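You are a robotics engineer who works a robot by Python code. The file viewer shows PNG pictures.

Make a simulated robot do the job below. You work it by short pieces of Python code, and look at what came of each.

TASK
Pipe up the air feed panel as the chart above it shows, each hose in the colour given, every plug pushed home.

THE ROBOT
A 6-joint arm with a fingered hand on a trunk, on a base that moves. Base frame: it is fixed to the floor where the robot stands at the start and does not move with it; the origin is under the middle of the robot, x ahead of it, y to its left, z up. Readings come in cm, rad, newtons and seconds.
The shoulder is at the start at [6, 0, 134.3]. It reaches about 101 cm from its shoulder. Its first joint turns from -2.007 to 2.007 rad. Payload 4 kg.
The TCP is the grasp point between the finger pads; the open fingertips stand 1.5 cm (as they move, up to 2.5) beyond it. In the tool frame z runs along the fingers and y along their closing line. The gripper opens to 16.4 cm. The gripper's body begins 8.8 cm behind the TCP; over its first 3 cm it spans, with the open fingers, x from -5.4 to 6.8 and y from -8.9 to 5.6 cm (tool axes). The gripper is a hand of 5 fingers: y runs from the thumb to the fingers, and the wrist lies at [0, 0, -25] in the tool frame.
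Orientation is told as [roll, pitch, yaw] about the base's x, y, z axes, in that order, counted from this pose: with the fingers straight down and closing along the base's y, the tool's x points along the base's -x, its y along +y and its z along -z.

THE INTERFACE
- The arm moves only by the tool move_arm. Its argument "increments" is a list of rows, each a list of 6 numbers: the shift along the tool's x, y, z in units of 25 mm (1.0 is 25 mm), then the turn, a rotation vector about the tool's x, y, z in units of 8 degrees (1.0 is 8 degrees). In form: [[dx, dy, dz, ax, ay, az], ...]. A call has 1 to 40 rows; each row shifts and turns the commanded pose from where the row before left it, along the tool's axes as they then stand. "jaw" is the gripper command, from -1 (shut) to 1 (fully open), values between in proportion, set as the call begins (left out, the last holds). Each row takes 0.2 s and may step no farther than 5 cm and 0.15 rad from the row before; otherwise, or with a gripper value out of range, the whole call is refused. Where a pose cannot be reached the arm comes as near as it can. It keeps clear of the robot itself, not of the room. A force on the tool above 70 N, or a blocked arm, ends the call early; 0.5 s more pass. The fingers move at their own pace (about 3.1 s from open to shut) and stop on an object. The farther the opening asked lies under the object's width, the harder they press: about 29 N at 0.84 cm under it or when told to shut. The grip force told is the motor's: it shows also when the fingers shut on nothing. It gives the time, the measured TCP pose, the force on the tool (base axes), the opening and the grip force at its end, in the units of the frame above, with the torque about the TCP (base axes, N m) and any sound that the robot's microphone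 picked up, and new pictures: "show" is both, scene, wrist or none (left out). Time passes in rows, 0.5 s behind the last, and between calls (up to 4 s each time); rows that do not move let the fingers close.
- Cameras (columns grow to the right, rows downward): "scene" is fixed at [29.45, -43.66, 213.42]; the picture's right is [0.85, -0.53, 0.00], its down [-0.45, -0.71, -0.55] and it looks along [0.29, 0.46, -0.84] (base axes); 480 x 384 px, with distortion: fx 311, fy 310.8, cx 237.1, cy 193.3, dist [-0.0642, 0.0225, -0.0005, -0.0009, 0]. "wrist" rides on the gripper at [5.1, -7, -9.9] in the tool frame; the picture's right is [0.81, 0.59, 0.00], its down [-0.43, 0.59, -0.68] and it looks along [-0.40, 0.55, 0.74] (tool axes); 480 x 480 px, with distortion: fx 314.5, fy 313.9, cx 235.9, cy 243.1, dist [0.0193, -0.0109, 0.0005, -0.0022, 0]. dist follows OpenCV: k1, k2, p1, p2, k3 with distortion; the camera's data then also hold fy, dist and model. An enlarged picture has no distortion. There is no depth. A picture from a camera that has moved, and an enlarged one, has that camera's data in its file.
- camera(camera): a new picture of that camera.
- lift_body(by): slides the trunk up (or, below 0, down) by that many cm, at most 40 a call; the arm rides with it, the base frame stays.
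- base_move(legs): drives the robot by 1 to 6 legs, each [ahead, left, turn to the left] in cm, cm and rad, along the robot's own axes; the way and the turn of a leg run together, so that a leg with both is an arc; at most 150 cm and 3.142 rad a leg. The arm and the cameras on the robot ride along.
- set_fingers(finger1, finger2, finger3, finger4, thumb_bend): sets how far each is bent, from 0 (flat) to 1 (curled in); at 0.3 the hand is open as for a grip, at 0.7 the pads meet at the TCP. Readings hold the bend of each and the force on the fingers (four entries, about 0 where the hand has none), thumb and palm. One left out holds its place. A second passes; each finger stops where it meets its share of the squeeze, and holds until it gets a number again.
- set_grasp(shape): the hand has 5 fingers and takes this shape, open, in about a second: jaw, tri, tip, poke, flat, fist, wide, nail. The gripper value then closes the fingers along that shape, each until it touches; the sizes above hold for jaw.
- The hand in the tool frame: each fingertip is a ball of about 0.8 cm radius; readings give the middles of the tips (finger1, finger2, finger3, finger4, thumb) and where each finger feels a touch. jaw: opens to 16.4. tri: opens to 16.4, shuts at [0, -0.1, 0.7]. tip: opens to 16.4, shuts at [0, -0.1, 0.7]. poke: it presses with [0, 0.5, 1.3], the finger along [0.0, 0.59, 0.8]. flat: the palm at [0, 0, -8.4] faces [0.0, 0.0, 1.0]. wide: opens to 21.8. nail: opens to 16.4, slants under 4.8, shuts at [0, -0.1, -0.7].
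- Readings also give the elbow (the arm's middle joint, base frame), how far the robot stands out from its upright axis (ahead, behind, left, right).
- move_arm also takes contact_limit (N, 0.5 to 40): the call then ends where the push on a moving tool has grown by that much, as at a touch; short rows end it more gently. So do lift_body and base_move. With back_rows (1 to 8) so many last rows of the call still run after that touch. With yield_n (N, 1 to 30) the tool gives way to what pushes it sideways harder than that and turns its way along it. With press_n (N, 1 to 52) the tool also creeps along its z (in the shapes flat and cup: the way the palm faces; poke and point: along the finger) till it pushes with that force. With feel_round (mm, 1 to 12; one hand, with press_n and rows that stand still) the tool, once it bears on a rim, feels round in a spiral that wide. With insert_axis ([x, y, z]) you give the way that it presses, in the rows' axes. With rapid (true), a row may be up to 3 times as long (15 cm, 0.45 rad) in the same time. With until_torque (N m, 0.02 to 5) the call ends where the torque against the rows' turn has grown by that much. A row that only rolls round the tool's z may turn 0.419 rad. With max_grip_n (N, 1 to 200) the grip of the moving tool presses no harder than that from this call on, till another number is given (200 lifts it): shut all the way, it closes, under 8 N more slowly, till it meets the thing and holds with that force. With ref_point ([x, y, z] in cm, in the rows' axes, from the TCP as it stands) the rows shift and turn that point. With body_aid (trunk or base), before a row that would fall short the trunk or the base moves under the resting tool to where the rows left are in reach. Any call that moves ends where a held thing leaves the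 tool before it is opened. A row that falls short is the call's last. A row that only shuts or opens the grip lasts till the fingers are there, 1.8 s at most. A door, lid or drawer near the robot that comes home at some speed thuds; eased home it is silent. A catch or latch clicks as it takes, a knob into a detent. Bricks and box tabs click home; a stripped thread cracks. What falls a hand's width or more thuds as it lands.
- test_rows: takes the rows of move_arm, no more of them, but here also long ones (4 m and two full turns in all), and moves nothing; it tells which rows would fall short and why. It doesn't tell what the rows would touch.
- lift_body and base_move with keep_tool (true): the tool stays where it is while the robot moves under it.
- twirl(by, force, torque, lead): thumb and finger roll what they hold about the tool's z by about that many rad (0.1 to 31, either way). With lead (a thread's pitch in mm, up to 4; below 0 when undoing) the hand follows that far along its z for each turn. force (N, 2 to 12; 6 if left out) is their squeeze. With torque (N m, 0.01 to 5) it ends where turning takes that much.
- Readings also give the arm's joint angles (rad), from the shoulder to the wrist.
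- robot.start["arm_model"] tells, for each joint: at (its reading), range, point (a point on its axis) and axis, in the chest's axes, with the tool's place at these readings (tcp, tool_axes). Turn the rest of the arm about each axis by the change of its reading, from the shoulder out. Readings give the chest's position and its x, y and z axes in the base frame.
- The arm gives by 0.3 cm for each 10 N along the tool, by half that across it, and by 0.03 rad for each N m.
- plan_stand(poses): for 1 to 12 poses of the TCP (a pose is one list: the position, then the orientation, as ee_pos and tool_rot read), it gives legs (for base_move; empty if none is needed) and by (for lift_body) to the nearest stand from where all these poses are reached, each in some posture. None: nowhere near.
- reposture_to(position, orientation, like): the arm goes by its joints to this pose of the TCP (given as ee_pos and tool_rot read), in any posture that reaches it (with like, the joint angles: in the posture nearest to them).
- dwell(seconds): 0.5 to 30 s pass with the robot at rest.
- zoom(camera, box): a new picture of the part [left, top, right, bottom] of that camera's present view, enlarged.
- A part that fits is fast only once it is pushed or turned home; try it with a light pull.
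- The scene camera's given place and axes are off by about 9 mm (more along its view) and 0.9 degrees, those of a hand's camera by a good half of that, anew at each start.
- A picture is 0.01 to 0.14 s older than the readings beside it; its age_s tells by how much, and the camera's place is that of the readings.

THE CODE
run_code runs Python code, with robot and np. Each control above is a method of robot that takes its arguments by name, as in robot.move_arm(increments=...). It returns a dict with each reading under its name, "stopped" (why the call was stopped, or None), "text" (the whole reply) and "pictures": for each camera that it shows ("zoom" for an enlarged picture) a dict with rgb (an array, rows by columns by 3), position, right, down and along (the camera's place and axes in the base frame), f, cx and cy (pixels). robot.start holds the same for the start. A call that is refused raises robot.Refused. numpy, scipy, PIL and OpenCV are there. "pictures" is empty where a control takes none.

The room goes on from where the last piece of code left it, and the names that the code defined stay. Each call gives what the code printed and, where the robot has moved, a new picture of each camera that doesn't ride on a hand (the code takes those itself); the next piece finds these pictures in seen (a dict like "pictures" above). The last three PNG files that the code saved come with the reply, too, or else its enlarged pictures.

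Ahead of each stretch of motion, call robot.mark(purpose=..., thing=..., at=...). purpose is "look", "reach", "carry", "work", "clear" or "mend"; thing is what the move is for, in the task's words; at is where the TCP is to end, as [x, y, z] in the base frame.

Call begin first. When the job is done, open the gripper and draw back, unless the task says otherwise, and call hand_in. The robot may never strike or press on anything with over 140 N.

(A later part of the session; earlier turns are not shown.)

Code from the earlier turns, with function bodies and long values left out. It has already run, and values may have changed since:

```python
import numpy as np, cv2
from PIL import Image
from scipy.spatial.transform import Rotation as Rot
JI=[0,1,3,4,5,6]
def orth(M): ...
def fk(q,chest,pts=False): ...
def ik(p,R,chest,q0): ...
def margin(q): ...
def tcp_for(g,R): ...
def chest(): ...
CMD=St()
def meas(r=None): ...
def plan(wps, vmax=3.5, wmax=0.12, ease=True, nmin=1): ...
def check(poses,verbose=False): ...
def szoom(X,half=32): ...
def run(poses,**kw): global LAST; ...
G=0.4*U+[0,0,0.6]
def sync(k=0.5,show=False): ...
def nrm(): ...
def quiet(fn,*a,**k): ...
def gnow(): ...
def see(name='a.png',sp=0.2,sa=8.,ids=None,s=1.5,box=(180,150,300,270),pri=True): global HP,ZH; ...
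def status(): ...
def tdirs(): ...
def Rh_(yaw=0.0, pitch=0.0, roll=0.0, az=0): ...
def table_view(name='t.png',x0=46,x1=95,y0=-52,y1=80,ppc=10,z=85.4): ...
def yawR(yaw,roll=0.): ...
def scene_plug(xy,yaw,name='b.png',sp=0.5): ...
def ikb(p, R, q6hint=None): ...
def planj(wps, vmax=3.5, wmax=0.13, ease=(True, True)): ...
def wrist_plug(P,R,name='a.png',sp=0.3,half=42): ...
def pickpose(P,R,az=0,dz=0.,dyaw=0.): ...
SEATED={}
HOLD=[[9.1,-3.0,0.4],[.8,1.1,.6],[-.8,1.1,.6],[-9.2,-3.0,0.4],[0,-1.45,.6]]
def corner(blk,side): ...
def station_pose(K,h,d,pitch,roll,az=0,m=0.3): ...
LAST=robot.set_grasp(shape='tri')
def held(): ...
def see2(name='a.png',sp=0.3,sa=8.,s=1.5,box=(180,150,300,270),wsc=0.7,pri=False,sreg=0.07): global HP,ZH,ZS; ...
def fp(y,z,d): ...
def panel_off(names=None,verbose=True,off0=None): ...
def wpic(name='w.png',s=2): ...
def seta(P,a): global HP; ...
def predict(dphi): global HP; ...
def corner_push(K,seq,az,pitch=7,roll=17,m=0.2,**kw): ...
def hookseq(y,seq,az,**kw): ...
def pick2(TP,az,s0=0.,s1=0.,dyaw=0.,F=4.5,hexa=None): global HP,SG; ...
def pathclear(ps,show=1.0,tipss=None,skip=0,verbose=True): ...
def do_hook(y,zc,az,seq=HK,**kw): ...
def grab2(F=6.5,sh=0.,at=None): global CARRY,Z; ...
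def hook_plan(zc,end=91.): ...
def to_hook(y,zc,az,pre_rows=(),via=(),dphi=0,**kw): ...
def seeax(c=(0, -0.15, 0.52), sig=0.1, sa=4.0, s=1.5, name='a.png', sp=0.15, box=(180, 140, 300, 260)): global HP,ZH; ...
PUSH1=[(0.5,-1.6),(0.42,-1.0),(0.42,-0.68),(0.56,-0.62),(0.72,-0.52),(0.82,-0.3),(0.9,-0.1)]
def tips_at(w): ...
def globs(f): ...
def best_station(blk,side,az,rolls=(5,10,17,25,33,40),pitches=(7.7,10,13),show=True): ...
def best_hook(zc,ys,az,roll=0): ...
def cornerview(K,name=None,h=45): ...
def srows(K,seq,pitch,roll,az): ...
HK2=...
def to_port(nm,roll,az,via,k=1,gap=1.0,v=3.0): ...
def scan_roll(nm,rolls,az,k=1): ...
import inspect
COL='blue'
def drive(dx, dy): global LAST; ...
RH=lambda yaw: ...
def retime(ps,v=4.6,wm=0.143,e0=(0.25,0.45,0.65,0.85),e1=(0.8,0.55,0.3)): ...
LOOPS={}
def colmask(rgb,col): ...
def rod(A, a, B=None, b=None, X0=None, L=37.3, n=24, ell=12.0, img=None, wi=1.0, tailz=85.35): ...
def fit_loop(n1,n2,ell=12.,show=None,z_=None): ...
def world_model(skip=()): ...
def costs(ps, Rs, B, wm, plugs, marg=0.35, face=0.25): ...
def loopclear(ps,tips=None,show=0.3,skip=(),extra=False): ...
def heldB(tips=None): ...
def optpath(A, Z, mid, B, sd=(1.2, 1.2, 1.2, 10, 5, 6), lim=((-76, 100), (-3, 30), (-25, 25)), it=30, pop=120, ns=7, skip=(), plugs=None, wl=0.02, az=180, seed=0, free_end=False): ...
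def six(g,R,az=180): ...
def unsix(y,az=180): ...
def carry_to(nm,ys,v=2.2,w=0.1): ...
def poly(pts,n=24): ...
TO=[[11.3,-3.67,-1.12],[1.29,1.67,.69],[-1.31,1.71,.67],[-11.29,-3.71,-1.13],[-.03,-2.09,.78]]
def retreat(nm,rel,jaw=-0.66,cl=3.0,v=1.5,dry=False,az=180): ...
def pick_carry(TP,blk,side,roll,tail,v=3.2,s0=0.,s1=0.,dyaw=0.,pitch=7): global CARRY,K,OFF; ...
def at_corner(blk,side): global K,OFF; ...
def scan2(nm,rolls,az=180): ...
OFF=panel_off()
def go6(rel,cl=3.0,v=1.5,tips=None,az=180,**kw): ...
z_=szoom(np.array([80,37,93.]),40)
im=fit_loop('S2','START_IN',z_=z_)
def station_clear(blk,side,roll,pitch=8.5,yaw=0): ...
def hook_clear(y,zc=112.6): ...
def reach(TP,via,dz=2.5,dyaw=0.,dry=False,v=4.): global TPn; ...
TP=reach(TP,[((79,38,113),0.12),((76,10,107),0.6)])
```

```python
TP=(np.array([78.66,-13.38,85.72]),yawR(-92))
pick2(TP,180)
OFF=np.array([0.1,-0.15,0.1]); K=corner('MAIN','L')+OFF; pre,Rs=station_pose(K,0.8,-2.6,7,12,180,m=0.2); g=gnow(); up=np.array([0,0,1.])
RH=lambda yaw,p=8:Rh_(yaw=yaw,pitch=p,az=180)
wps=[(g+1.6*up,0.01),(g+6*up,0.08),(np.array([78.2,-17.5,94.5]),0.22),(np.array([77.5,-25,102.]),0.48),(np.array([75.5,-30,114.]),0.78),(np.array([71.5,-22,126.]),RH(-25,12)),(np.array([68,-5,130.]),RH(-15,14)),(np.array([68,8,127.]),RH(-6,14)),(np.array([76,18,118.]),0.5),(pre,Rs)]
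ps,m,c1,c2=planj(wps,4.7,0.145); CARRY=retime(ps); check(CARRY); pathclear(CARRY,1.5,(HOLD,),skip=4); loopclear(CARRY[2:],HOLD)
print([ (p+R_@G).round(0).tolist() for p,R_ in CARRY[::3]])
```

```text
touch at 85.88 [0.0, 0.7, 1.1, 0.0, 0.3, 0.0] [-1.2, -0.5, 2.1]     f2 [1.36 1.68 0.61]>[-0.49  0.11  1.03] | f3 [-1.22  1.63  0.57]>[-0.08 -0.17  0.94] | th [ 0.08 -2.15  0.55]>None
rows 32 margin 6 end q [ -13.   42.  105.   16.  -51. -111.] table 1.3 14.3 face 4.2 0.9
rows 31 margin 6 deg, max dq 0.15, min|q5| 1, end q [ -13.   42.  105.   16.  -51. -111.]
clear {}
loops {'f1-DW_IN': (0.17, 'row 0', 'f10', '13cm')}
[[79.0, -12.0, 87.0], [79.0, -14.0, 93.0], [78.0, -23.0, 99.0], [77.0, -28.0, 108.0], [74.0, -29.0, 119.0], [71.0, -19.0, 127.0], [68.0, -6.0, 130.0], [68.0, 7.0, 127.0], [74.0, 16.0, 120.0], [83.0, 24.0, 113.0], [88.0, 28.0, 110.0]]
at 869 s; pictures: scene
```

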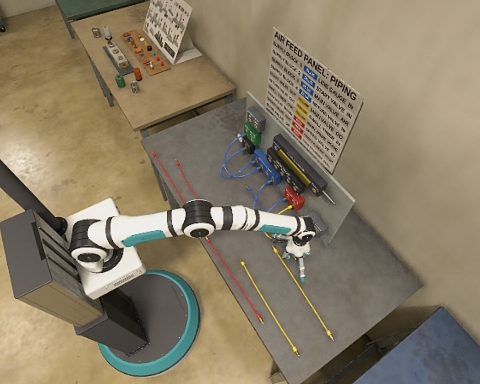

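```python
wps[4:8]=[(np.array([75,-30.5,114.]),0.78),(np.array([69,-25,126.]),RH(-28,12)),(np.array([66,-9,130.]),RH(-18,15)),(np.array([67,6,127.]),RH(-8,17))]
ps,m,c1,c2=planj(wps,4.7,0.145); CARRY=retime(ps); m=check(CARRY); pathclear(CARRY,1.5,(HOLD,),skip=4)
if m>0.03:
    ok=grab2(); print(ok,LAST['fingertips'][0])
    if ok: at_corner('MAIN','L')
table_view()
```

```text
rows 32 margin 7 end q [ -13.   42.  105.   16.  -51. -111.] table 1.3 14.3 face 4.2 0.9
rows 31 margin 7 deg, max dq 0.16, min|q5| 2, end q [ -13.   42.  105.   16.  -51. -111.]
clear {}
t 870.1 tcp [ 78.91 -11.84  86.44] F [0.  0.2 4.5] ff [0.0, 3.7, 1.7, 0.1, 6.6] w 1.49  
    f2 [0.83 1.14 0.6 ]>[-0.11 -0.37  0.35] | f3 [-0.82  1.26  0.65]>[-0.03 -0.73 -0.04] | th [ 0.07 -1.41  0.61]>[-0.16  0.36  0.44]
t 873.5 tcp [ 76.28 -27.67 107.21] F [-0.3 -0.4 -0.4] ff [0.1, 2.9, 2.7, 0.0, 4.8] w 1.42  
    f2 [0.61 1.12 0.61]>[-0.02 -0.6  -0.08] | f3 [-0.71  1.09  0.56]>[ 0.11 -0.51  0.05] | th [ 0.07 -1.41  0.61]>[-0.05  0.6   0.  ]
True [8.93, -2.96, 0.5]
no rings seen
scores [49.4, 49.3] sreg [ 0.03 -0.04] P [-1.68 -0.12  1.07] a [-0.999  0.008 -0.032] phi -1.8 e 0.52 hexahead 1.68 | f2(n-0.53 d1.36 F2.9) f3(n-0.54 d1.33 F2.7) th(n-0.51 d1.38 F4.8)
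at 873 s; pictures: scene, a.png, b.png, t.png
```

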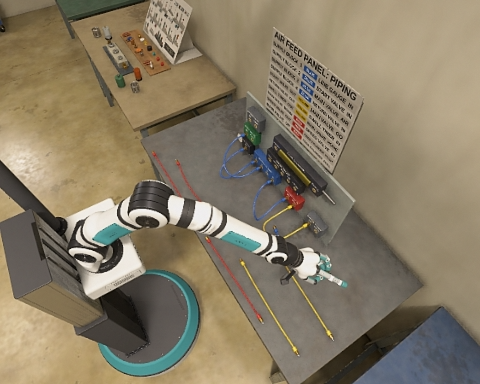

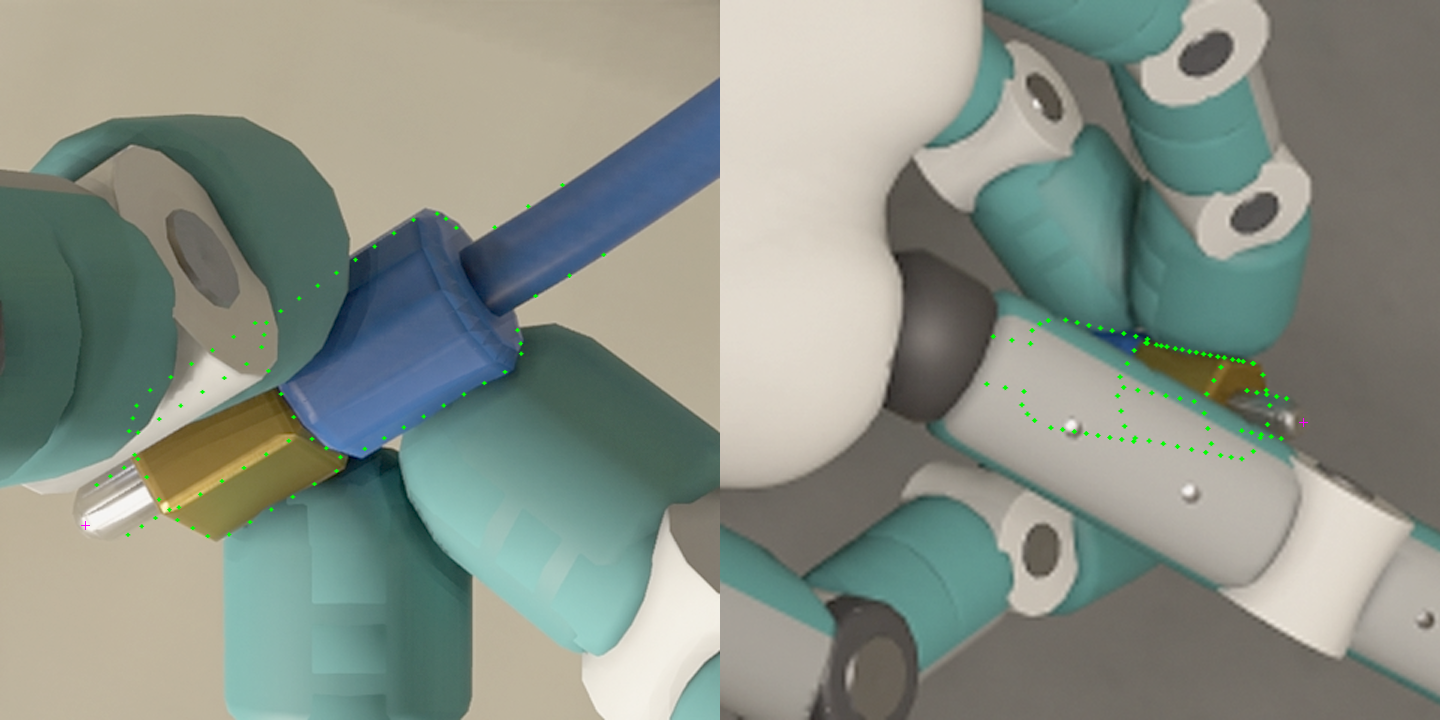

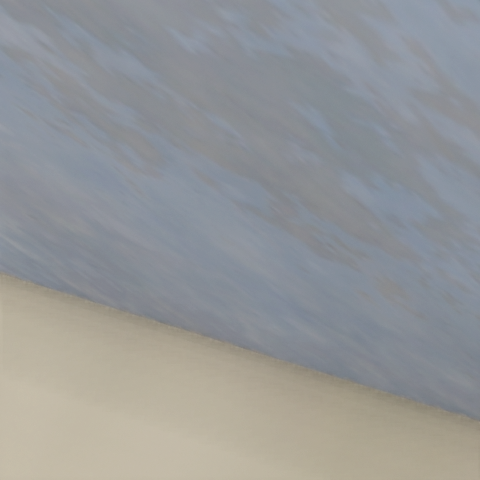

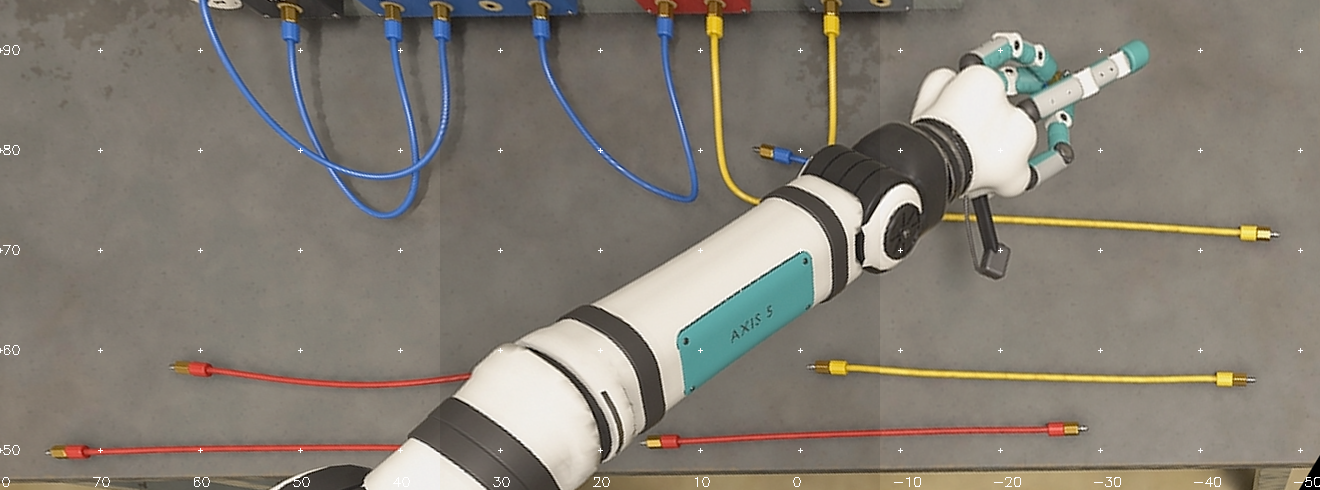

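```python
print(LAST['text']); print(CMD.p, meas()[0])
```

```text
clock: 873.5
ee_pos: [76.28, -27.67, 107.21]
tool_rot: [0.415, -0.772, -1.171]
wrist_force: [-0.3, -0.4, -0.4]
torque: [0.0, 0.0, -0.02]
grip_width: 1.42
gripper_force: 6.2
shape: tri
bend: [0.27, 0.68, 0.68, 0.27, 0.66]
finger forces: [0.1, 2.9, 2.7, 0.0, 4.8, 0.1]
fingertips: [[8.93, -2.96, 0.5], [0.61, 1.12, 0.61], [-0.71, 1.09, 0.56], [-8.9, -2.9, 0.5], [0.07, -1.41, 0.61]]
touch: [-, [0.59, 0.52, 0.53], [-0.6, 0.58, 0.61], -, [0.02, -0.81, 0.61]]
joint angles: [0.607, 0.684, 0.0, 1.587, -0.188, 0.012, -0.986]
elbow: [32.86, 2.25, 146.71]
out of reach, approached as far as the arm can: row 10 (row 10: the arm can't take that pose from this posture; short by 1.6 cm and 0.052 rad)
joints allow a turn about the tool's z of: [5.76, -3.491]
trunk travel left (down, up): [-74.6, 24.4]
robot x, y, heading: [6.32, 16.57, 0.002]
stands out: [73.0, 32.2, 30.8, 53.6]
chest position: [6.35, 16.5, 121.88]
chest axes: [[1.0, 0.002, -0.0016], [-0.002, 1.0, 0.0005], [0.0016, -0.0004, 1.0]]
[ 76.28 -27.67 107.21] [ 76.28 -27.67 107.21]
at 873 s; pictures: none, as the robot has not moved
```

```python
qn=np.array(LAST['joint angles']); pf,Rf=fk(qn,chest()); print(pf,np.degrees(Rot.from_matrix(Rf@CMD.R.T).as_rotvec()))
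CMD.R=orth(Rf); print(ik(CMD.p,CMD.R,chest(),qn))
w2=[(np.array([75.5,-32,114.]),0.45),(np.array([70,-29,125.]),RH(-30,12)),(np.array([66,-12,130.]),RH(-20,15)),(np.array([67,6,127.]),RH(-8,17)),(np.array([76,18,118.]),0.5),(pre,Rs)]
ps,m,c1,c2=planj(w2,4.7,0.145); CARRY=retime(ps,e0=(0.5,0.8)); check(CARRY,True)
```

```text
[ 76.076 -28.03  107.334] [ 0.072 -0.224 -0.217]
(array([ 0.6  ,  0.685,  0.   ,  1.589, -0.71 ,  0.012, -0.46 ]), np.float64(1.8997045517350046e-05))
rows 28 margin 7 end q [ -13.   42.  105.   16.  -52. -111.] table 13.7 14.3 face 3.7 0.9
[ 76.148 -29.149 108.922] [ 36.  38.  91. -37.  -2. -33.]
[ 75.694 -30.876 111.775] [ 38.  37.  92. -35.  -7. -40.]
[ 74.857 -31.486 115.336] [ 40.  34.  95. -33. -14. -49.]
[ 73.367 -30.987 118.769] [ 41.  29. 101. -30. -21. -58.]
[ 71.372 -29.974 122.33 ] [ 42.  25. 106. -27. -28. -66.]
[ 69.21  -27.845 125.617] [ 42.  18. 112. -26. -31. -70.]
[ 67.64  -24.168 127.686] [ 41.  11. 118. -28. -29. -68.]
[ 66.551 -19.965 128.989] [ 39.   5. 123. -31. -27. -66.]
[ 65.815 -15.571 129.824] [ 36.  -0. 127. -33. -26. -63.]
[ 65.518 -11.065 130.114] [ 33.  -4. 131. -34. -24. -63.]
[ 65.577  -6.541 129.83 ] [ 28.  -7. 134. -31. -23. -65.]
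[ 65.758  -2.055 129.186] [ 23.  -9. 136. -26. -22. -69.]
[ 66.056   2.374 128.249] [ 18. -10. 138. -19. -22. -74.]
[ 66.604   6.679 126.957] [ 12. -10. 140. -13. -24. -80.]
[ 68.127  10.39  124.948] [  8.  -5. 140.  -9. -29. -84.]
[ 70.525  13.338 122.482] [  4.   2. 138.  -5. -36. -88.]
[ 73.21   16.017 119.991] [  1.  10. 135.  -2. -42. -92.]
[ 75.96   18.772 117.663] [ -3.  17. 130.   2. -47. -96.]
[ 78.817  21.559 115.508] [  -6.   24.  125.    6.  -50. -100.]
[ 81.869  24.214 113.454] [  -9.   31.  118.   10.  -51. -104.]
[ 84.446  26.233 111.887] [ -11.   37.  112.   13.  -52. -107.]
[ 86.279  27.568 110.845] [ -12.   40.  108.   15.  -52. -109.]
[ 87.298  28.279 110.289] [ -13.   42.  105.   16.  -52. -111.]
rows 23 margin 7 deg, max dq 0.46, min|q5| 2, end q [ -13.   42.  105.   16.  -52. -111.]
at 873 s; pictures: none, as the robot has not moved
```

```python
src=inspect.getsource(planj).replace("ease=(True,True)):","ease=(True,True),q0=None):").replace("q0=ik(CMD.p,CMD.R,chest(),np.array(LAST['joint angles']))[0];","q0=ik(CMD.p,CMD.R,chest(),np.array(LAST['joint angles']))[0] if q0 is None else q0;")
exec(src)
ps,m,c1,c2=planj(w2,4.7,0.145,q0=qn); CARRY=retime(ps,e0=(0.7,0.9)); check(CARRY[:4],True); m=check(CARRY)
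if m>0.03:
    quiet(run,CARRY); status(); tdirs(); print('short' in LAST['text'])
    if held() and 'short' not in LAST['text']: at_corner('MAIN','L')
table_view()
```

```text
rows 25 margin 7 end q [ -13.   42.  105.   16.  -52. -111.] table 13.7 14.3 face 4.1 0.9
[ 76.093 -29.492 109.352] [ 36.  38.  92. -13.  -4. -59.]
[ 75.583 -31.052 112.333] [ 38.  36.  93. -15.  -9. -61.]
[ 74.616 -31.369 115.837] [ 39.  33.  97. -18. -16. -64.]
[ 72.914 -30.732 119.551] [ 40.  28. 103. -21. -23. -67.]
rows 4 margin 44 deg, max dq 0.13, min|q5| 4, end q [ 40.  28. 103. -21. -23. -67.]
rows 23 margin 7 deg, max dq 0.14, min|q5| 4, end q [ -13.   42.  105.   16.  -52. -111.]
t 879.3 tcp [ 87.3   28.28 110.29] F [ 0.4  0.  -0.9] ff [0.1, 3.2, 2.8, 0.0, 4.8] w 1.41  
    f2 [0.61 1.12 0.61]>[-0.03 -0.61 -0.03] | f3 [-0.74  1.18  0.6 ]>[ 0.1  -0.61  0.  ] | th [ 0.07 -1.41  0.61]>[-0.13  0.59  0.08]
False
PUSH [-0.03 -0.38  0.19] 100% | GO [ 0.05 -0.34  0.21] 100% => off [ 0.02 -0.36  0.21] sd [0.06 0.03 0.03]
scores [63.2, 63.2] sreg [-0.    0.02] P [-1.66 -0.23  1.01] a [-0.999 -0.006 -0.032] phi -1.8 e 0.46 hexahead 1.65 | f2(n-0.47 d1.42 F3.2) f3(n-0.44 d1.47 F2.8) th(n-0.46 d1.28 F4.8)
at 879 s; pictures: scene, a.png, b.png, t.png
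```

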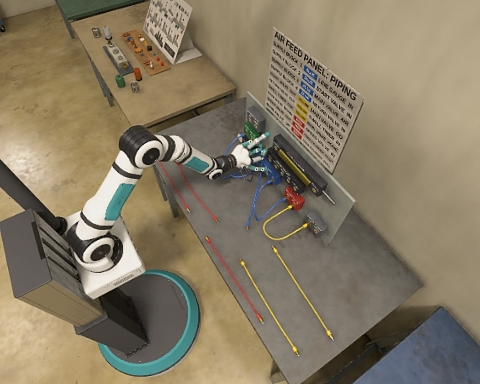

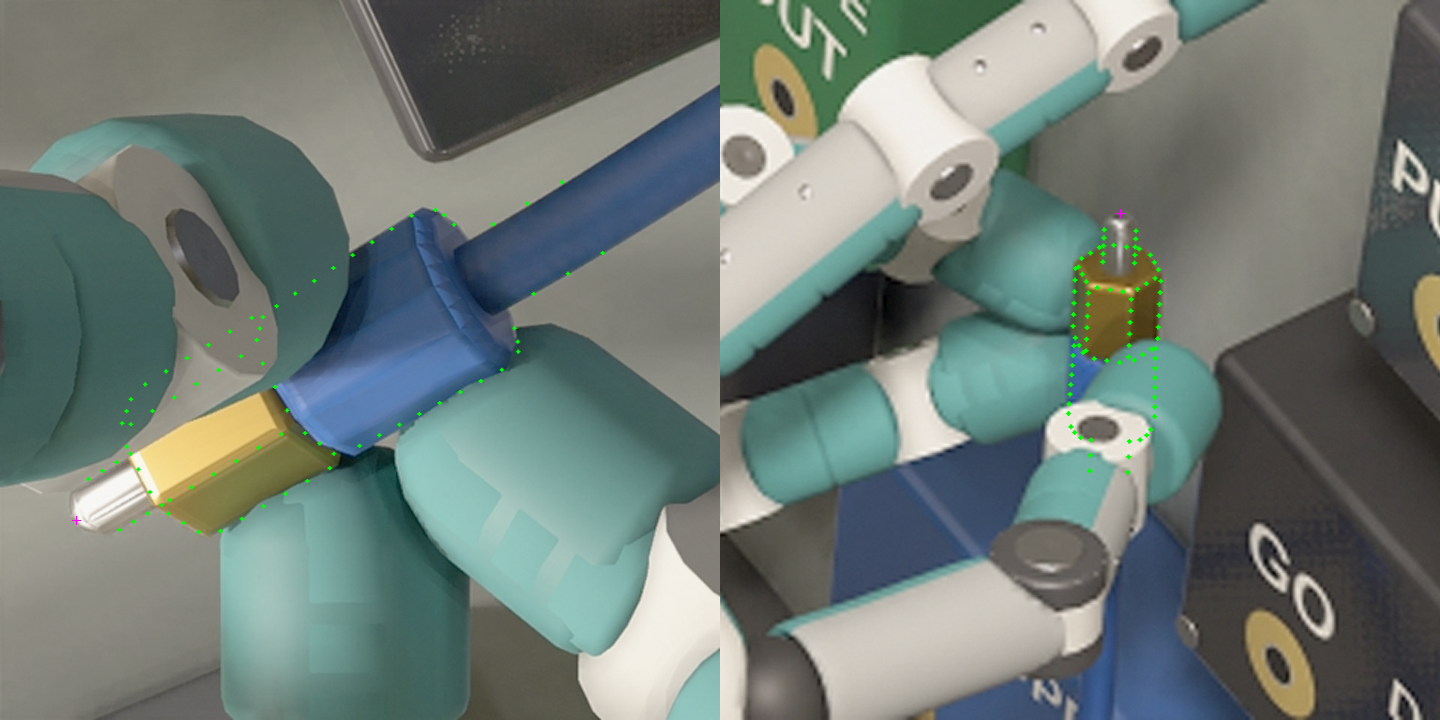

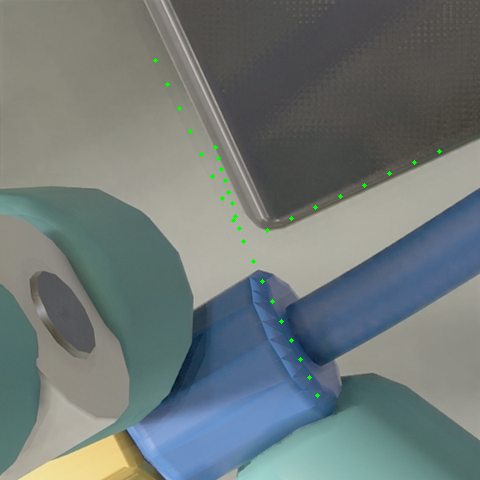

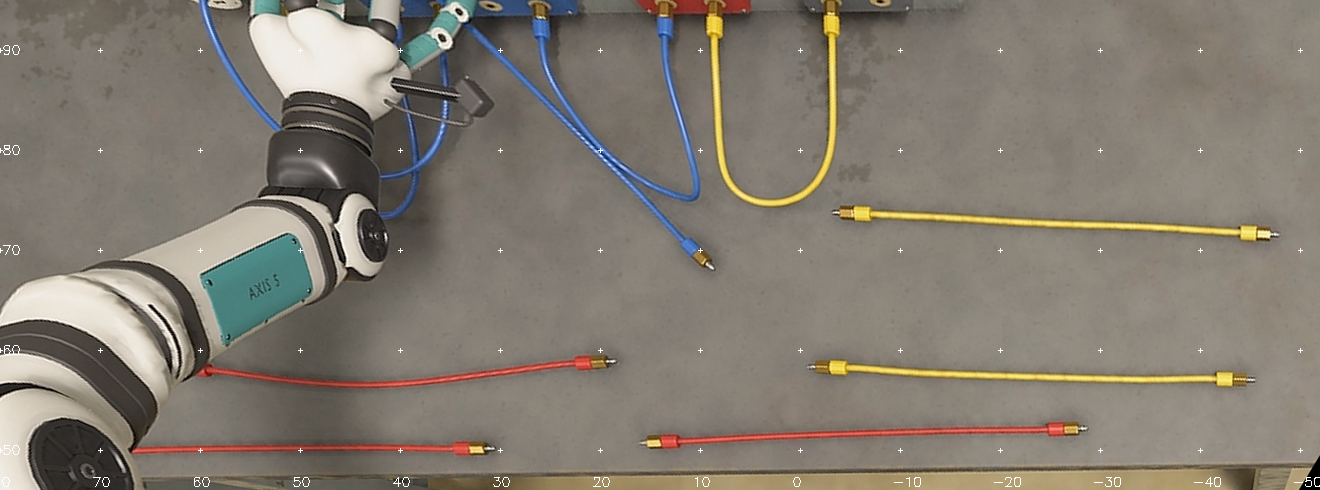

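```python
status(); tdirs(); sync(0.,True); print(np.degrees(Rot.from_matrix(meas()[1]@CMD.R.T).as_rotvec()).round(2)); print(SEATED,K,OFF)
im=see2(sp=.1,sa=4)
```

```text
t 879.3 tcp [ 87.3   28.28 110.29] F [ 0.4  0.  -0.9] ff [0.1, 3.2, 2.8, 0.0, 4.8] w 1.41  
    f2 [0.61 1.12 0.61]>[-0.03 -0.61 -0.03] | f3 [-0.74  1.18  0.6 ]>[ 0.1  -0.61  0.  ] | th [ 0.07 -1.41  0.61]>[-0.13  0.59  0.08]
est-cmd [0.052 0.231 0.041] [0.093 0.171 0.151] [ 0.179 -0.109  0.23 ]
[-0.24  0.01  0.36]
{'S4': 'blue', 'RET_IN': 'blue', 'RET_OUT': 'yellow', 'DW_IN': 'yellow', 'S1': 'blue', 'GAUGE': 'blue', 'S2': 'blue', 'START_IN': 'blue'} [ 90.318  27.94  109.234] [ 0.017 -0.36   0.214]
scores [63.2, 62.2] sreg [-0.    0.02] P [-1.66 -0.23  1.01] a [-0.999 -0.006 -0.031] phi -1.8 e 0.45 hexahead 1.65 | f2(n-0.47 d1.42 F3.2) f3(n-0.44 d1.47 F2.8) th(n-0.45 d1.27 F4.8)
at 879 s; pictures: a.png
```

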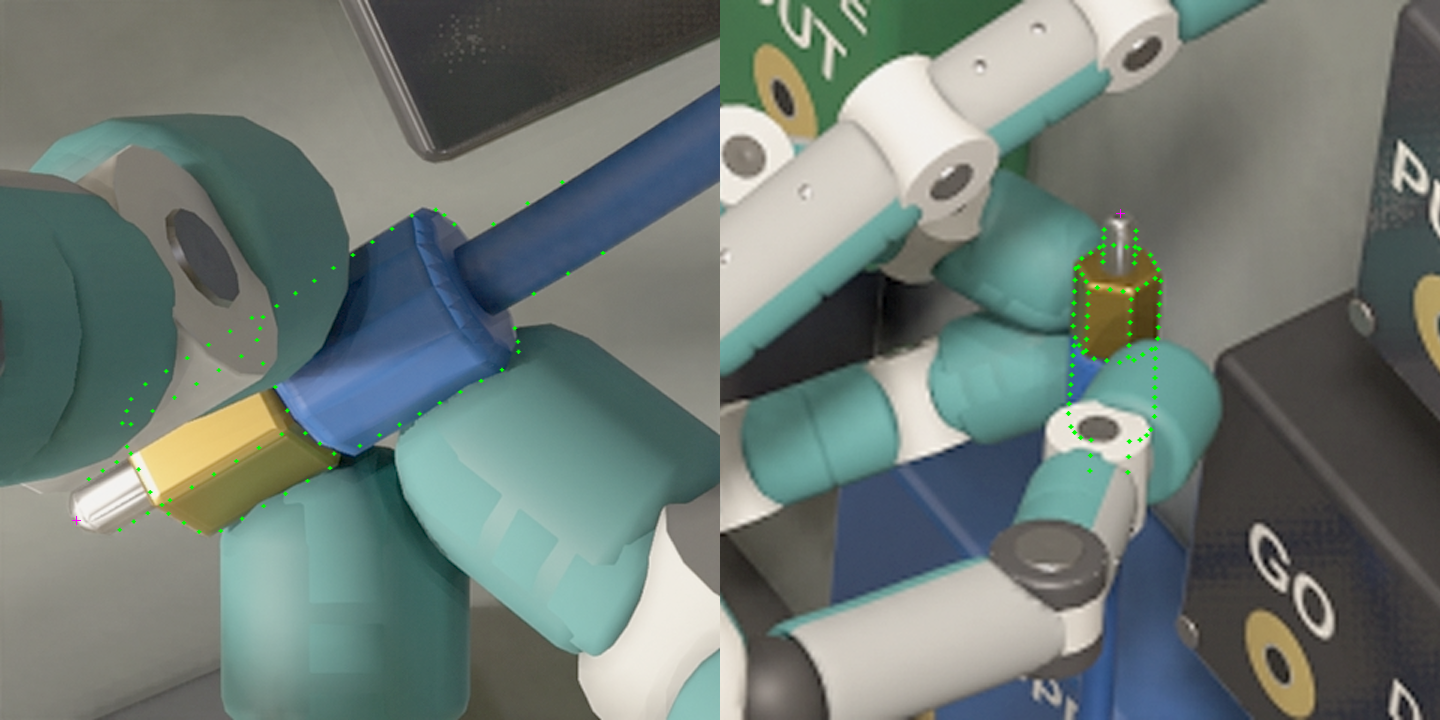

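```python
K=K+[0,0,-0.08]
robot.mark(purpose='work',thing='blue hose plug: tip it in the fingers at the block corner',at=list(map(float,K-0.6*nrm())))
corner_push(K,PUSH1+[(.93,.08),(.95,.25)],180,8.4,12); predict(36); im=see2(sp=.25,sa=9)
```

```text
t 881.6 tcp [ 90.08  28.13 110.13] F [-1.3  0.8  0.6] ff [0.0, 3.0, 2.7, 0.1, 3.4] w 1.19  
    f2 [0.61 0.92 0.65]>[-0.25 -0.31 -0.22] | f3 [-0.76  0.96  0.48]>[ 0.26 -0.35  0.07] | th [ 0.01 -1.23  0.48]>[-0.06  0.45 -0.07]
scores [52.9, 52.9] sreg [-0.   -0.04] P [-1.26 -0.31  1.35] a [-0.792  0.022  0.611] phi 37.7 e -0.10 hexahead 1.47 | f2(n0.59 d1.40 F3.0) f3(n-0.38 d1.34 F2.7) th(n0.09 d0.89 F3.4)
at 882 s; pictures: scene, a.png
```

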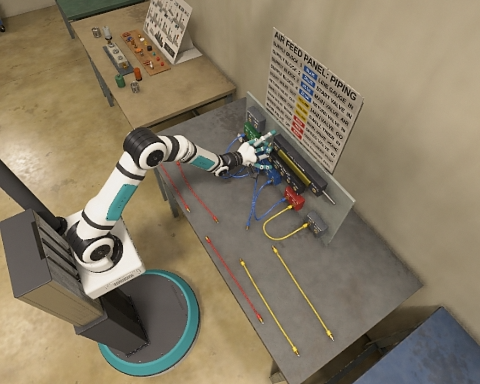

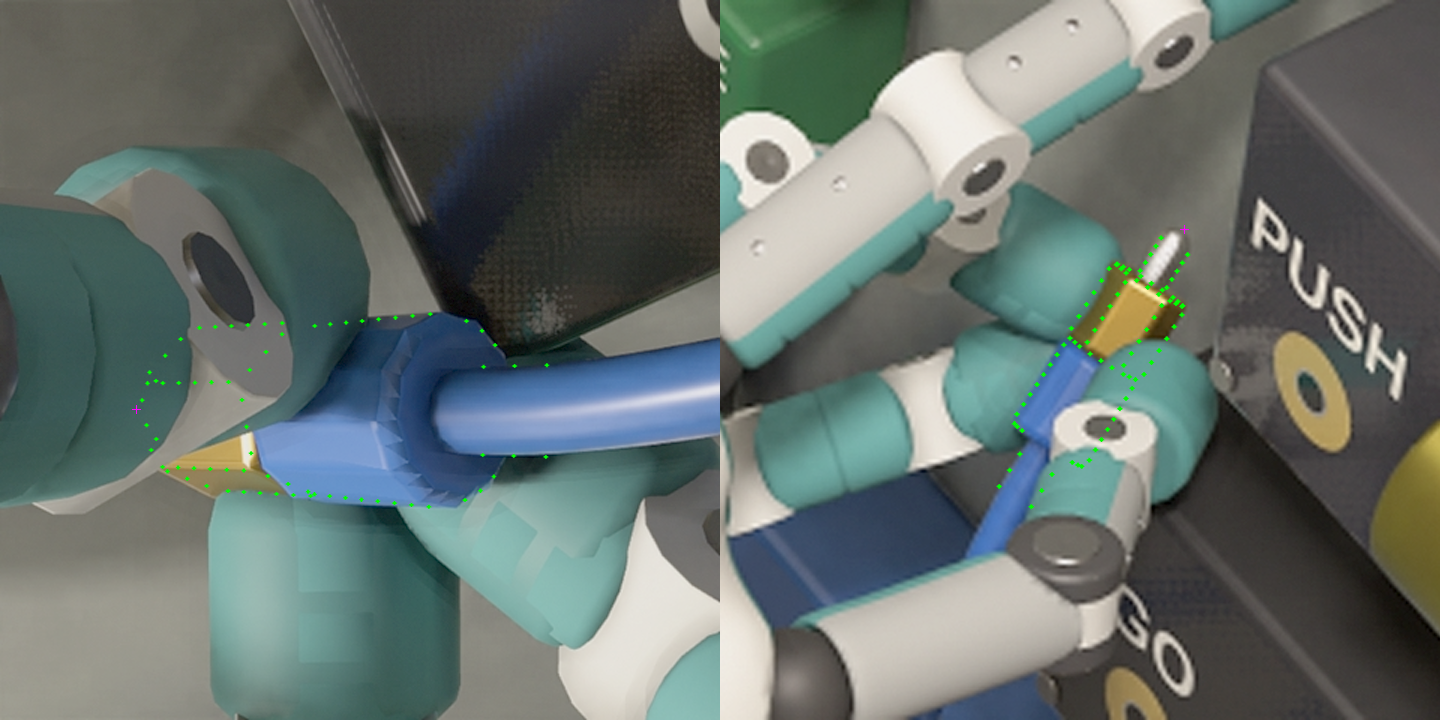

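```python
robot.mark(purpose='work',thing='blue hose plug: straighten in the fingers under the block edge',at=list(map(float,fp(37.6,112.2,-2.4))))
to_hook(37.6,112.6,180,pre_rows=srows(K,[(.95,.36),(.95,.36)],8.6,12,180),via=[(31,None,-2.0)],dphi=2,jaw=-0.93,max_grip_n=7); OFF=panel_off(); im=see(); _=hook_plan(112.6)
```

```text
clear {'f2-START': (0.36, 10), 'f4-SPEED': (0.38, 10)}
t 884.3 tcp [ 88.5   37.42 110.37] F [ 0.4  0.2 -0.2] ff [0.0, 2.7, 3.2, 0.1, 3.4] w 1.0  
    f2 [0.66 0.96 0.6 ]>[-0.32 -0.25 -0.1 ] | f3 [-0.78  0.88  0.66]>[ 0.44 -0.25  0.08] | th [-0.03 -1.22  0.62]>[ 0.08  0.47 -0.14]
SPEED_OUT [ 0.21 -0.3   0.38] 62% | START_OUT [ 0.24 -0.25  0.37] 54% => off [ 0.16 -0.32  0.36] sd [0.11 0.09 0.06]
scores [19.1, 19.0, 19.0] P [-1.3  -0.02  1.57] a [-0.783  0.09   0.616] phi 38.2 e -0.03 hexahead 1.57 | f2(n0.45 d1.25 F2.7) f3(n-0.39 d1.06 F3.2) th(n0.04 d1.05 F3.4)
hexahead 1.67 phi 38 pin centre in by 0.42 [[110.16, -1.0], [110.46, -1.0], [110.68, -1.27], [110.95, -1.51], [111.24, -1.69], [111.56, -1.82], [111.9, -1.87], [112.24, -1.87]]
at 884 s; pictures: scene, a.png
```

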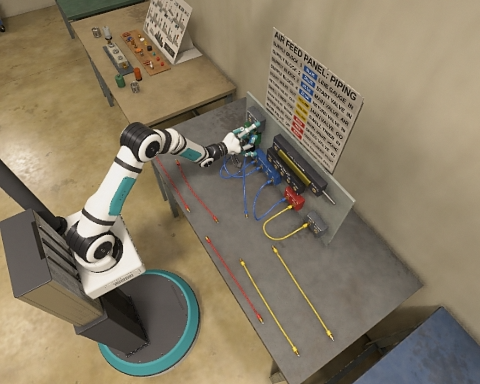

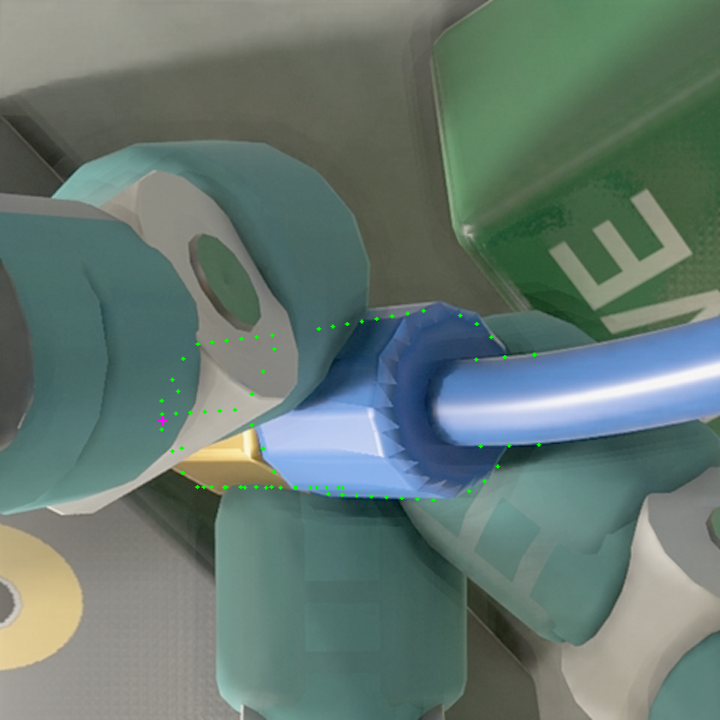

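```python
im=see2(sp=.15,sa=5)
```

```text
scores [52.9, 52.9] sreg [-0.02 -0.01] P [-1.29 -0.22  1.51] a [-0.789  0.039  0.613] phi 37.8 e -0.06 hexahead 1.52 | f2(n0.48 d1.35 F2.7) f3(n-0.36 d1.19 F3.2) th(n0.07 d0.94 F3.4)
at 884 s; pictures: a.png
```

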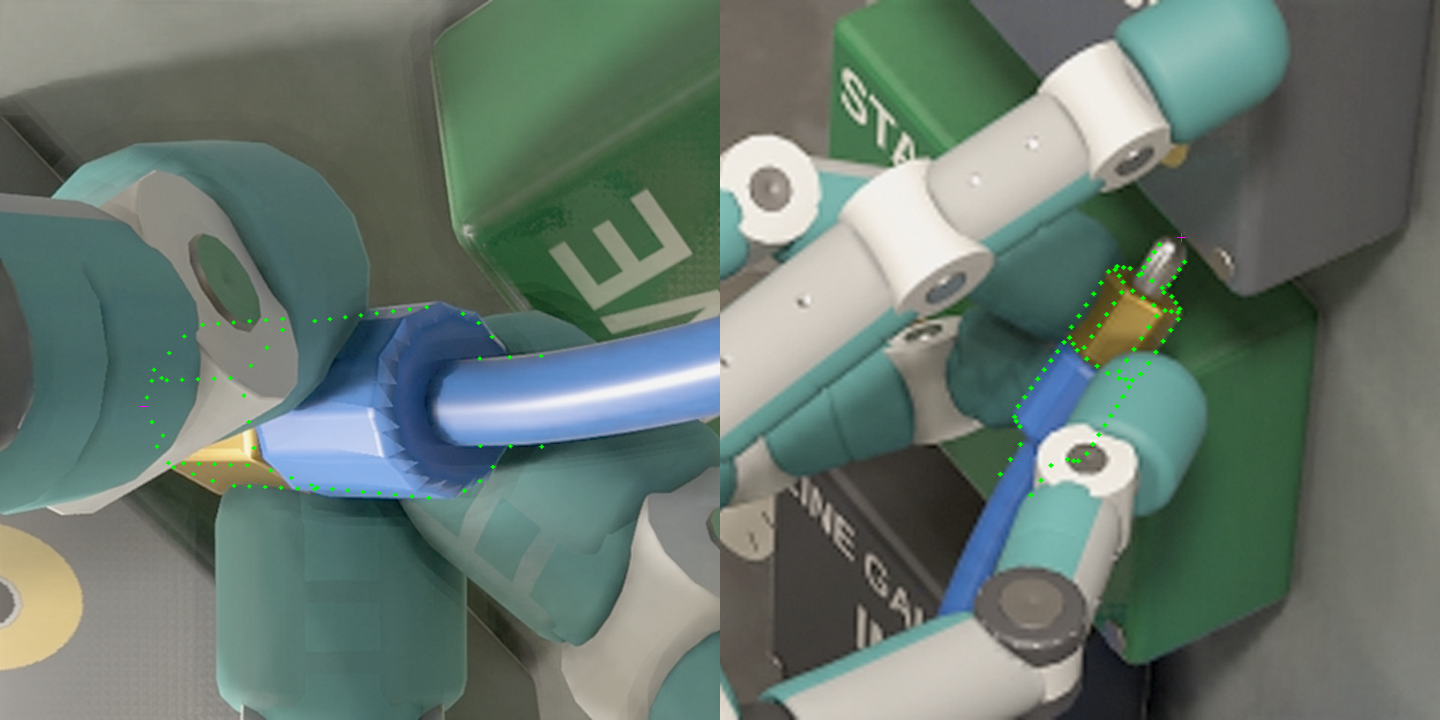

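```python
robot.mark(purpose='mend',thing='blue hose plug: seat it deeper in the fingers',at=list(map(float,K-0.3*nrm())))
K=corner('MAIN','L')+np.array([0.08,-0.35,0.17]); g1,R1=station_pose(K,0.95,-1.2,9,12,180,0.2)
ps=plan([(gnow()-1.0*nrm()+[0,-0.5,0],CMD.R.copy()),(fp(31,110.1,-2.1),Rh_(pitch=6,roll=-8,az=180)),(g1,R1)],2.2,0.11,True)+srows(K,[(.95,-.5),(.95,0),(.95,.25),(.95,.42)],9,12,180)
pathclear(ps,0.5,(None,)); print(six(g1,R1))
quiet(run,ps); status(); tdirs(); im=see2(sp=.15,sa=5)
```

```text
clear {'th-MAIN': (0.13, 10), 'f2-MAIN': (0.16, 8), 'f4-PLATE': (0.43, 10)}
[ 89.347  27.939 110.337 -12.      9.      0.   ]
t 886.8 tcp [ 90.33  28.15 110.14] F [-1.6  0.2  1.3] ff [0.0, 0.0, 3.0, 0.0, 3.0] w 0.99  
    f2 [0.58 0.89 0.56]>None | f3 [-0.78  0.88  0.66]>[ 0.32 -0.14  0.14] | th [ 0.05 -1.12  0.64]>[ 0.01  0.35 -0.11]
scores [46.4, 46.4] sreg [ 0.06 -0.08] P [-1.32 -0.34  1.59] a [-0.737 -0.074  0.672] phi 42.4 e -0.16 hexahead 1.62 | f2(n0.52 d1.19 F0.0) f3(n-0.32 d1.18 F3.0) th(n0.22 d0.93 F3.0)
at 887 s; pictures: scene, a.png
```

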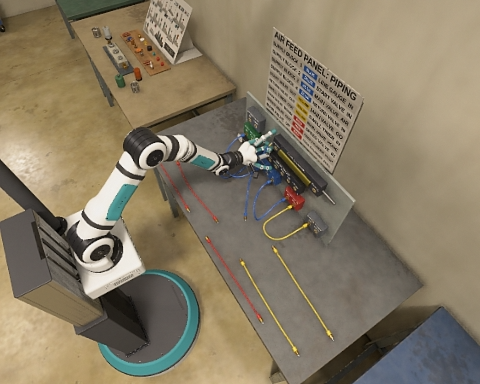

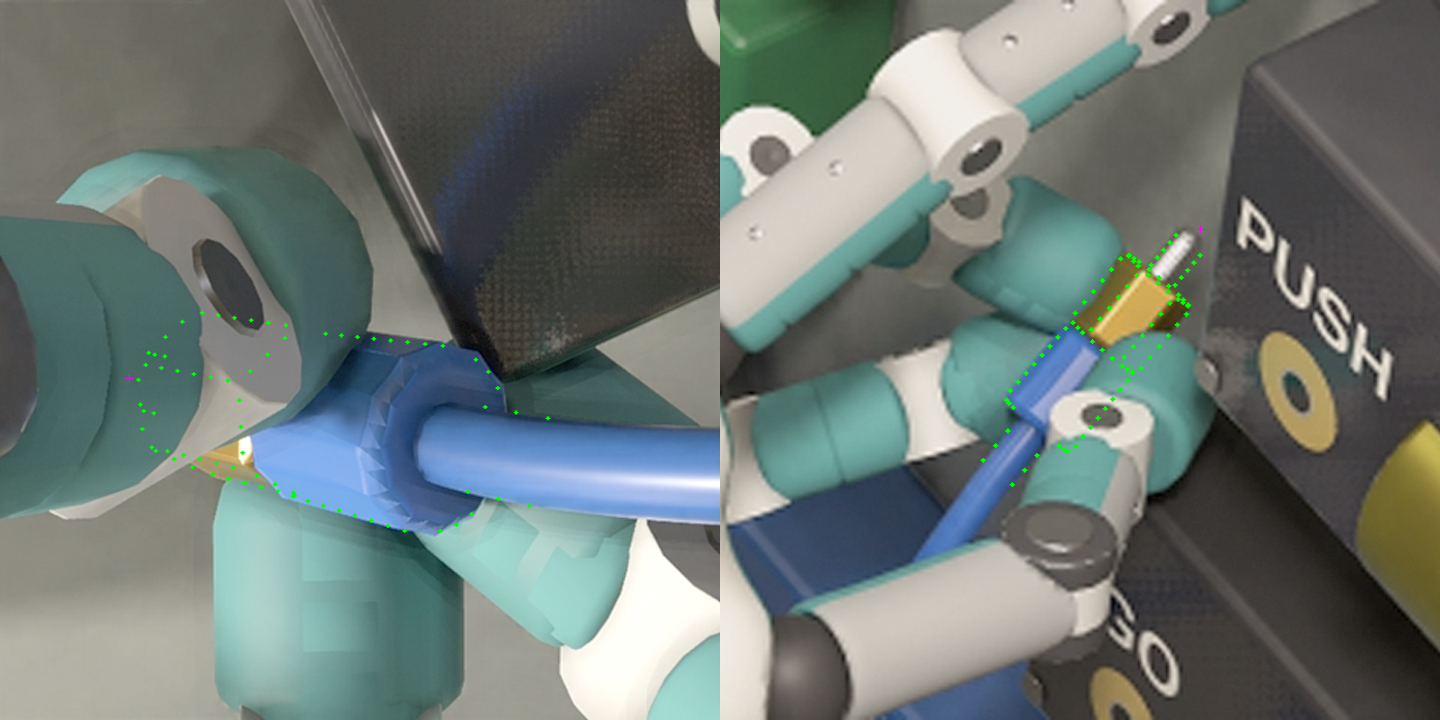

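```python
robot.mark(purpose='work',thing='blue hose plug: straighten in the fingers under the block edge',at=list(map(float,fp(37.6,112.2,-2.4))))
OFF=np.array([0.12,-0.32,0.3])
to_hook(37.6,112.6,180,pre_rows=[(CMD.p.copy(),CMD.R.copy())]*2,via=[(31,None,-2.0)],jaw=-1,max_grip_n=7); OFF=panel_off(); im=see2(sp=.15,sa=5); _=hook_plan(112.6)
```

```text
clear {'f2-START': (0.43, 10)}
t 889.5 tcp [ 88.61  37.46 110.39] F [ 0.4 -0.2 -0.3] ff [0.1, 2.5, 3.0, 0.0, 2.8] w 0.84  
    f2 [0.73 0.93 0.62]>[-0.56 -0.25 -0.18] | f3 [-0.75  1.06  0.57]>[ 0.4  -0.33  0.18] | th [ 0.05 -1.12  0.64]>[-0.16  0.32 -0.08]
SPEED_OUT [ 0.09 -0.3   0.21] 62% | START_OUT [ 0.17 -0.26  0.24] 83% => off [ 0.14 -0.28  0.24] sd [0.08 0.07 0.03]
scores [56.0, 56.0] sreg [0.02 0.  ] P [-1.34 -0.22  1.58] a [-0.763 -0.009  0.646] phi 40.2 e -0.15 hexahead 1.66 | f2(n0.61 d1.29 F2.5) f3(n-0.38 d1.33 F3.0) th(n0.19 d0.93 F2.8)
hexahead 1.71 phi 40 pin centre in by 0.44 [[110.13, -1.0], [110.43, -1.0], [110.67, -1.26], [110.94, -1.48], [111.24, -1.65], [111.56, -1.78], [111.9, -1.85], [112.24, -1.87]]
at 890 s; pictures: scene, a.png
```

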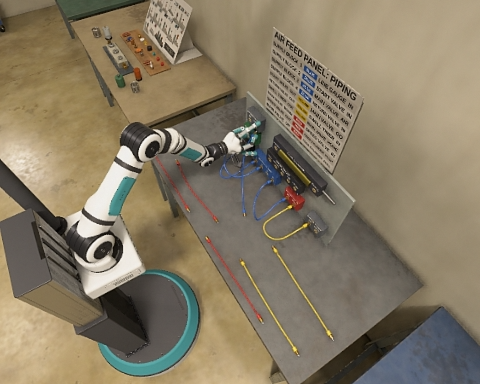

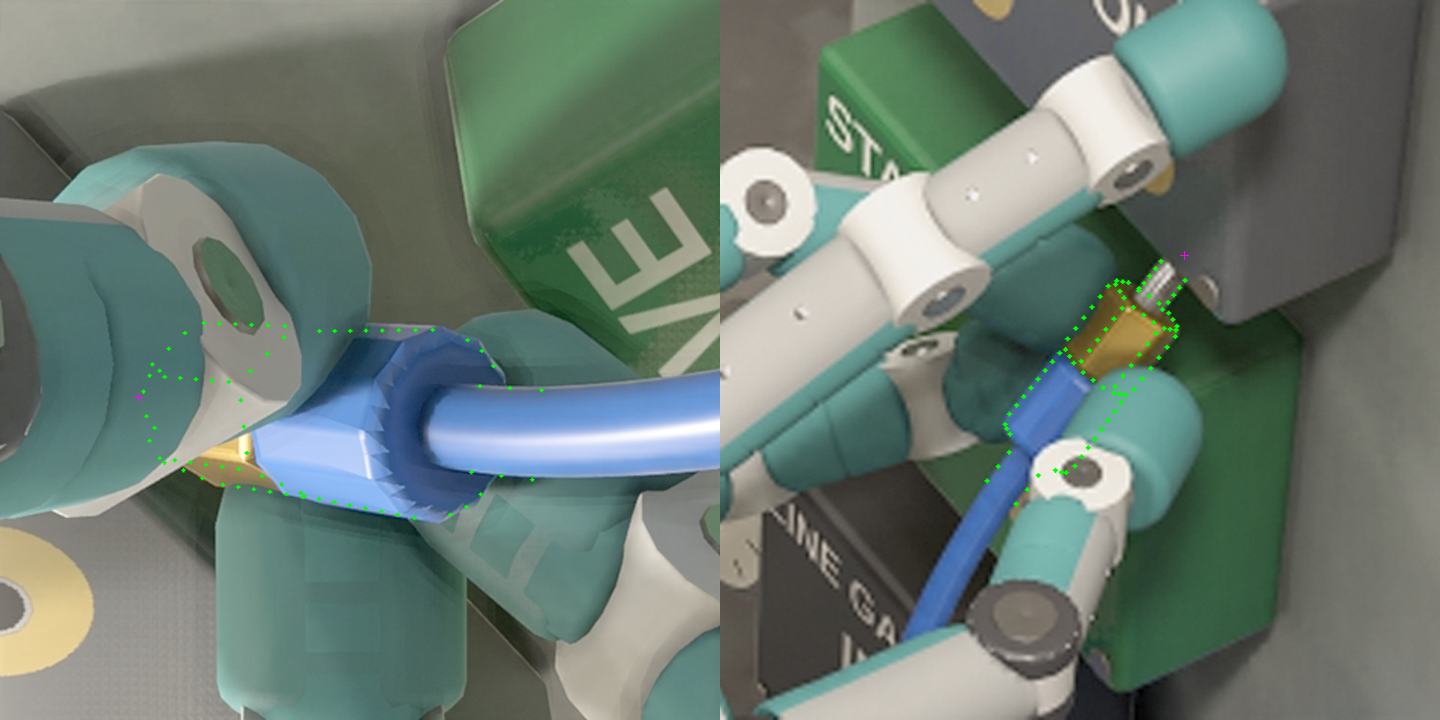

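```python
do_hook(37.6,112.6,180,HK2,jaw=-1,max_grip_n=7.5); seta([-0.02,-0.2,1.8],[-0.03,0.0,1]); im=seeax(sa=6)
```

```text
t 891.5 tcp [ 87.91  37.49 112.45] F [-0.1  0.3 -1.6] ff [0.0, 3.2, 2.0, 0.1, 3.8] w 0.83  
    f2 [0.68 0.86 0.69]>[-0.35 -0.39  0.02] | f3 [-0.51  0.92  0.57]>[ 0.11 -0.47  0.04] | th [-0.03 -1.04  0.54]>[-0.05  0.36 -0.02]
scores [22.9, 22.5, 21.9] P [-0.11 -0.22  1.68] a [-0.05   0.071  0.996] phi 87.1 e -0.08 hexahead 1.08 | f2(n0.73 d1.36 F3.2) f3(n-0.46 d1.30 F2.0) th(n0.02 d0.74 F3.8)
at 892 s; pictures: scene, a.png
```

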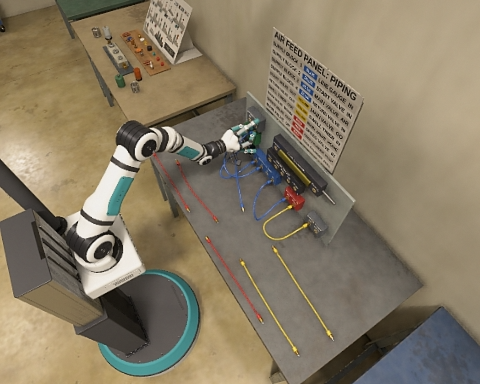

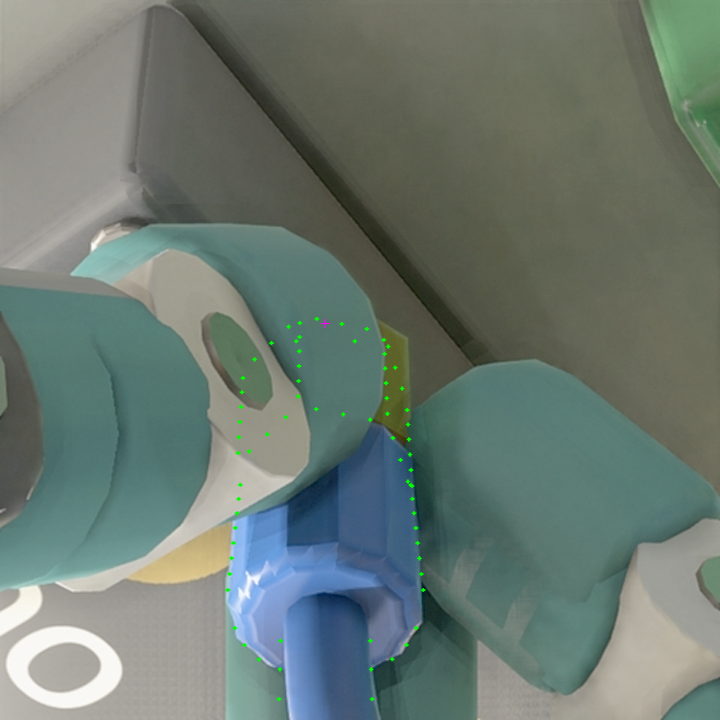

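```python
hookseq(37.6,[(112.2,-1.8,.5)]*2,180,max_grip_n=16); im=seeax()
NM='S3'; seta([-0.05,-0.24,1.85],[-0.02,-0.01,1]); scan2(NM,(-76,-70,-66,-62,-58,-54))
```

```text
t 896.3 tcp [ 87.91  37.49 112.45] F [-0.2  0.2 -1.7] ff [0.0, 5.6, 6.0, 0.0, 10.0] w 0.84  
    f2 [0.59 0.76 0.58]>[-0.3  -0.38  0.01] | f3 [-0.66  0.97  0.59]>[ 0.13 -0.41  0.09] | th [-0.04 -1.1   0.58]>[-0.13  0.38  0.02]
scores [23.8, 23.7, 23.7] P [-0.08 -0.2   1.79] a [0.016 0.09  0.996] phi 90.9 e -0.06 hexahead 1.19 | f2(n0.69 d1.27 F5.6) f3(n-0.56 d1.39 F6.0) th(n0.06 d0.79 F10.0)
-76 [ -11.   70.   90.   12.  -69. -170.] m2 {'f4-SUPPLY': 0.3} loops {}
-70 [ -11.   70.   90.   12.  -69. -164.] m8 {'f4-SUPPLY': 0.46} loops {'f3-S2': (0.13, 'row 0', 'f32', '6cm')}
-66 [ -11.   69.   90.   11.  -69. -160.] m12 {'f4-SUPPLY': 0.78} loops {'f3-S2': (-0.19, 'row 0', 'f32', '6cm')}
-62 [ -11.   69.   90.   11.  -69. -156.] m12 {'f3-plug S2': 0.54} loops {'f3-S2': (-0.5, 'row 0', 'f32', '6cm'), 'f1-S4': (0.13, 'row 0', 'f12', '5cm')}
-58 [ -11.   69.   90.   11.  -69. -152.] m12 {'f3-plug S2': 0.28} loops {'f3-S2': (-0.76, 'row 0', 'f32', '6cm'), 'f1-S4': (-0.2, 'row 0', 'f12', '5cm')}
-54 [ -10.   69.   90.   11.  -69. -148.] m12 {'f3-plug S2': 0.03} loops {'f3-S2': (-0.95, 'row 0', 'f32', '5cm'), 'f1-S4': (-0.53, 'row 0', 'f12', '6cm')}
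at 896 s; pictures: scene, a.png
```

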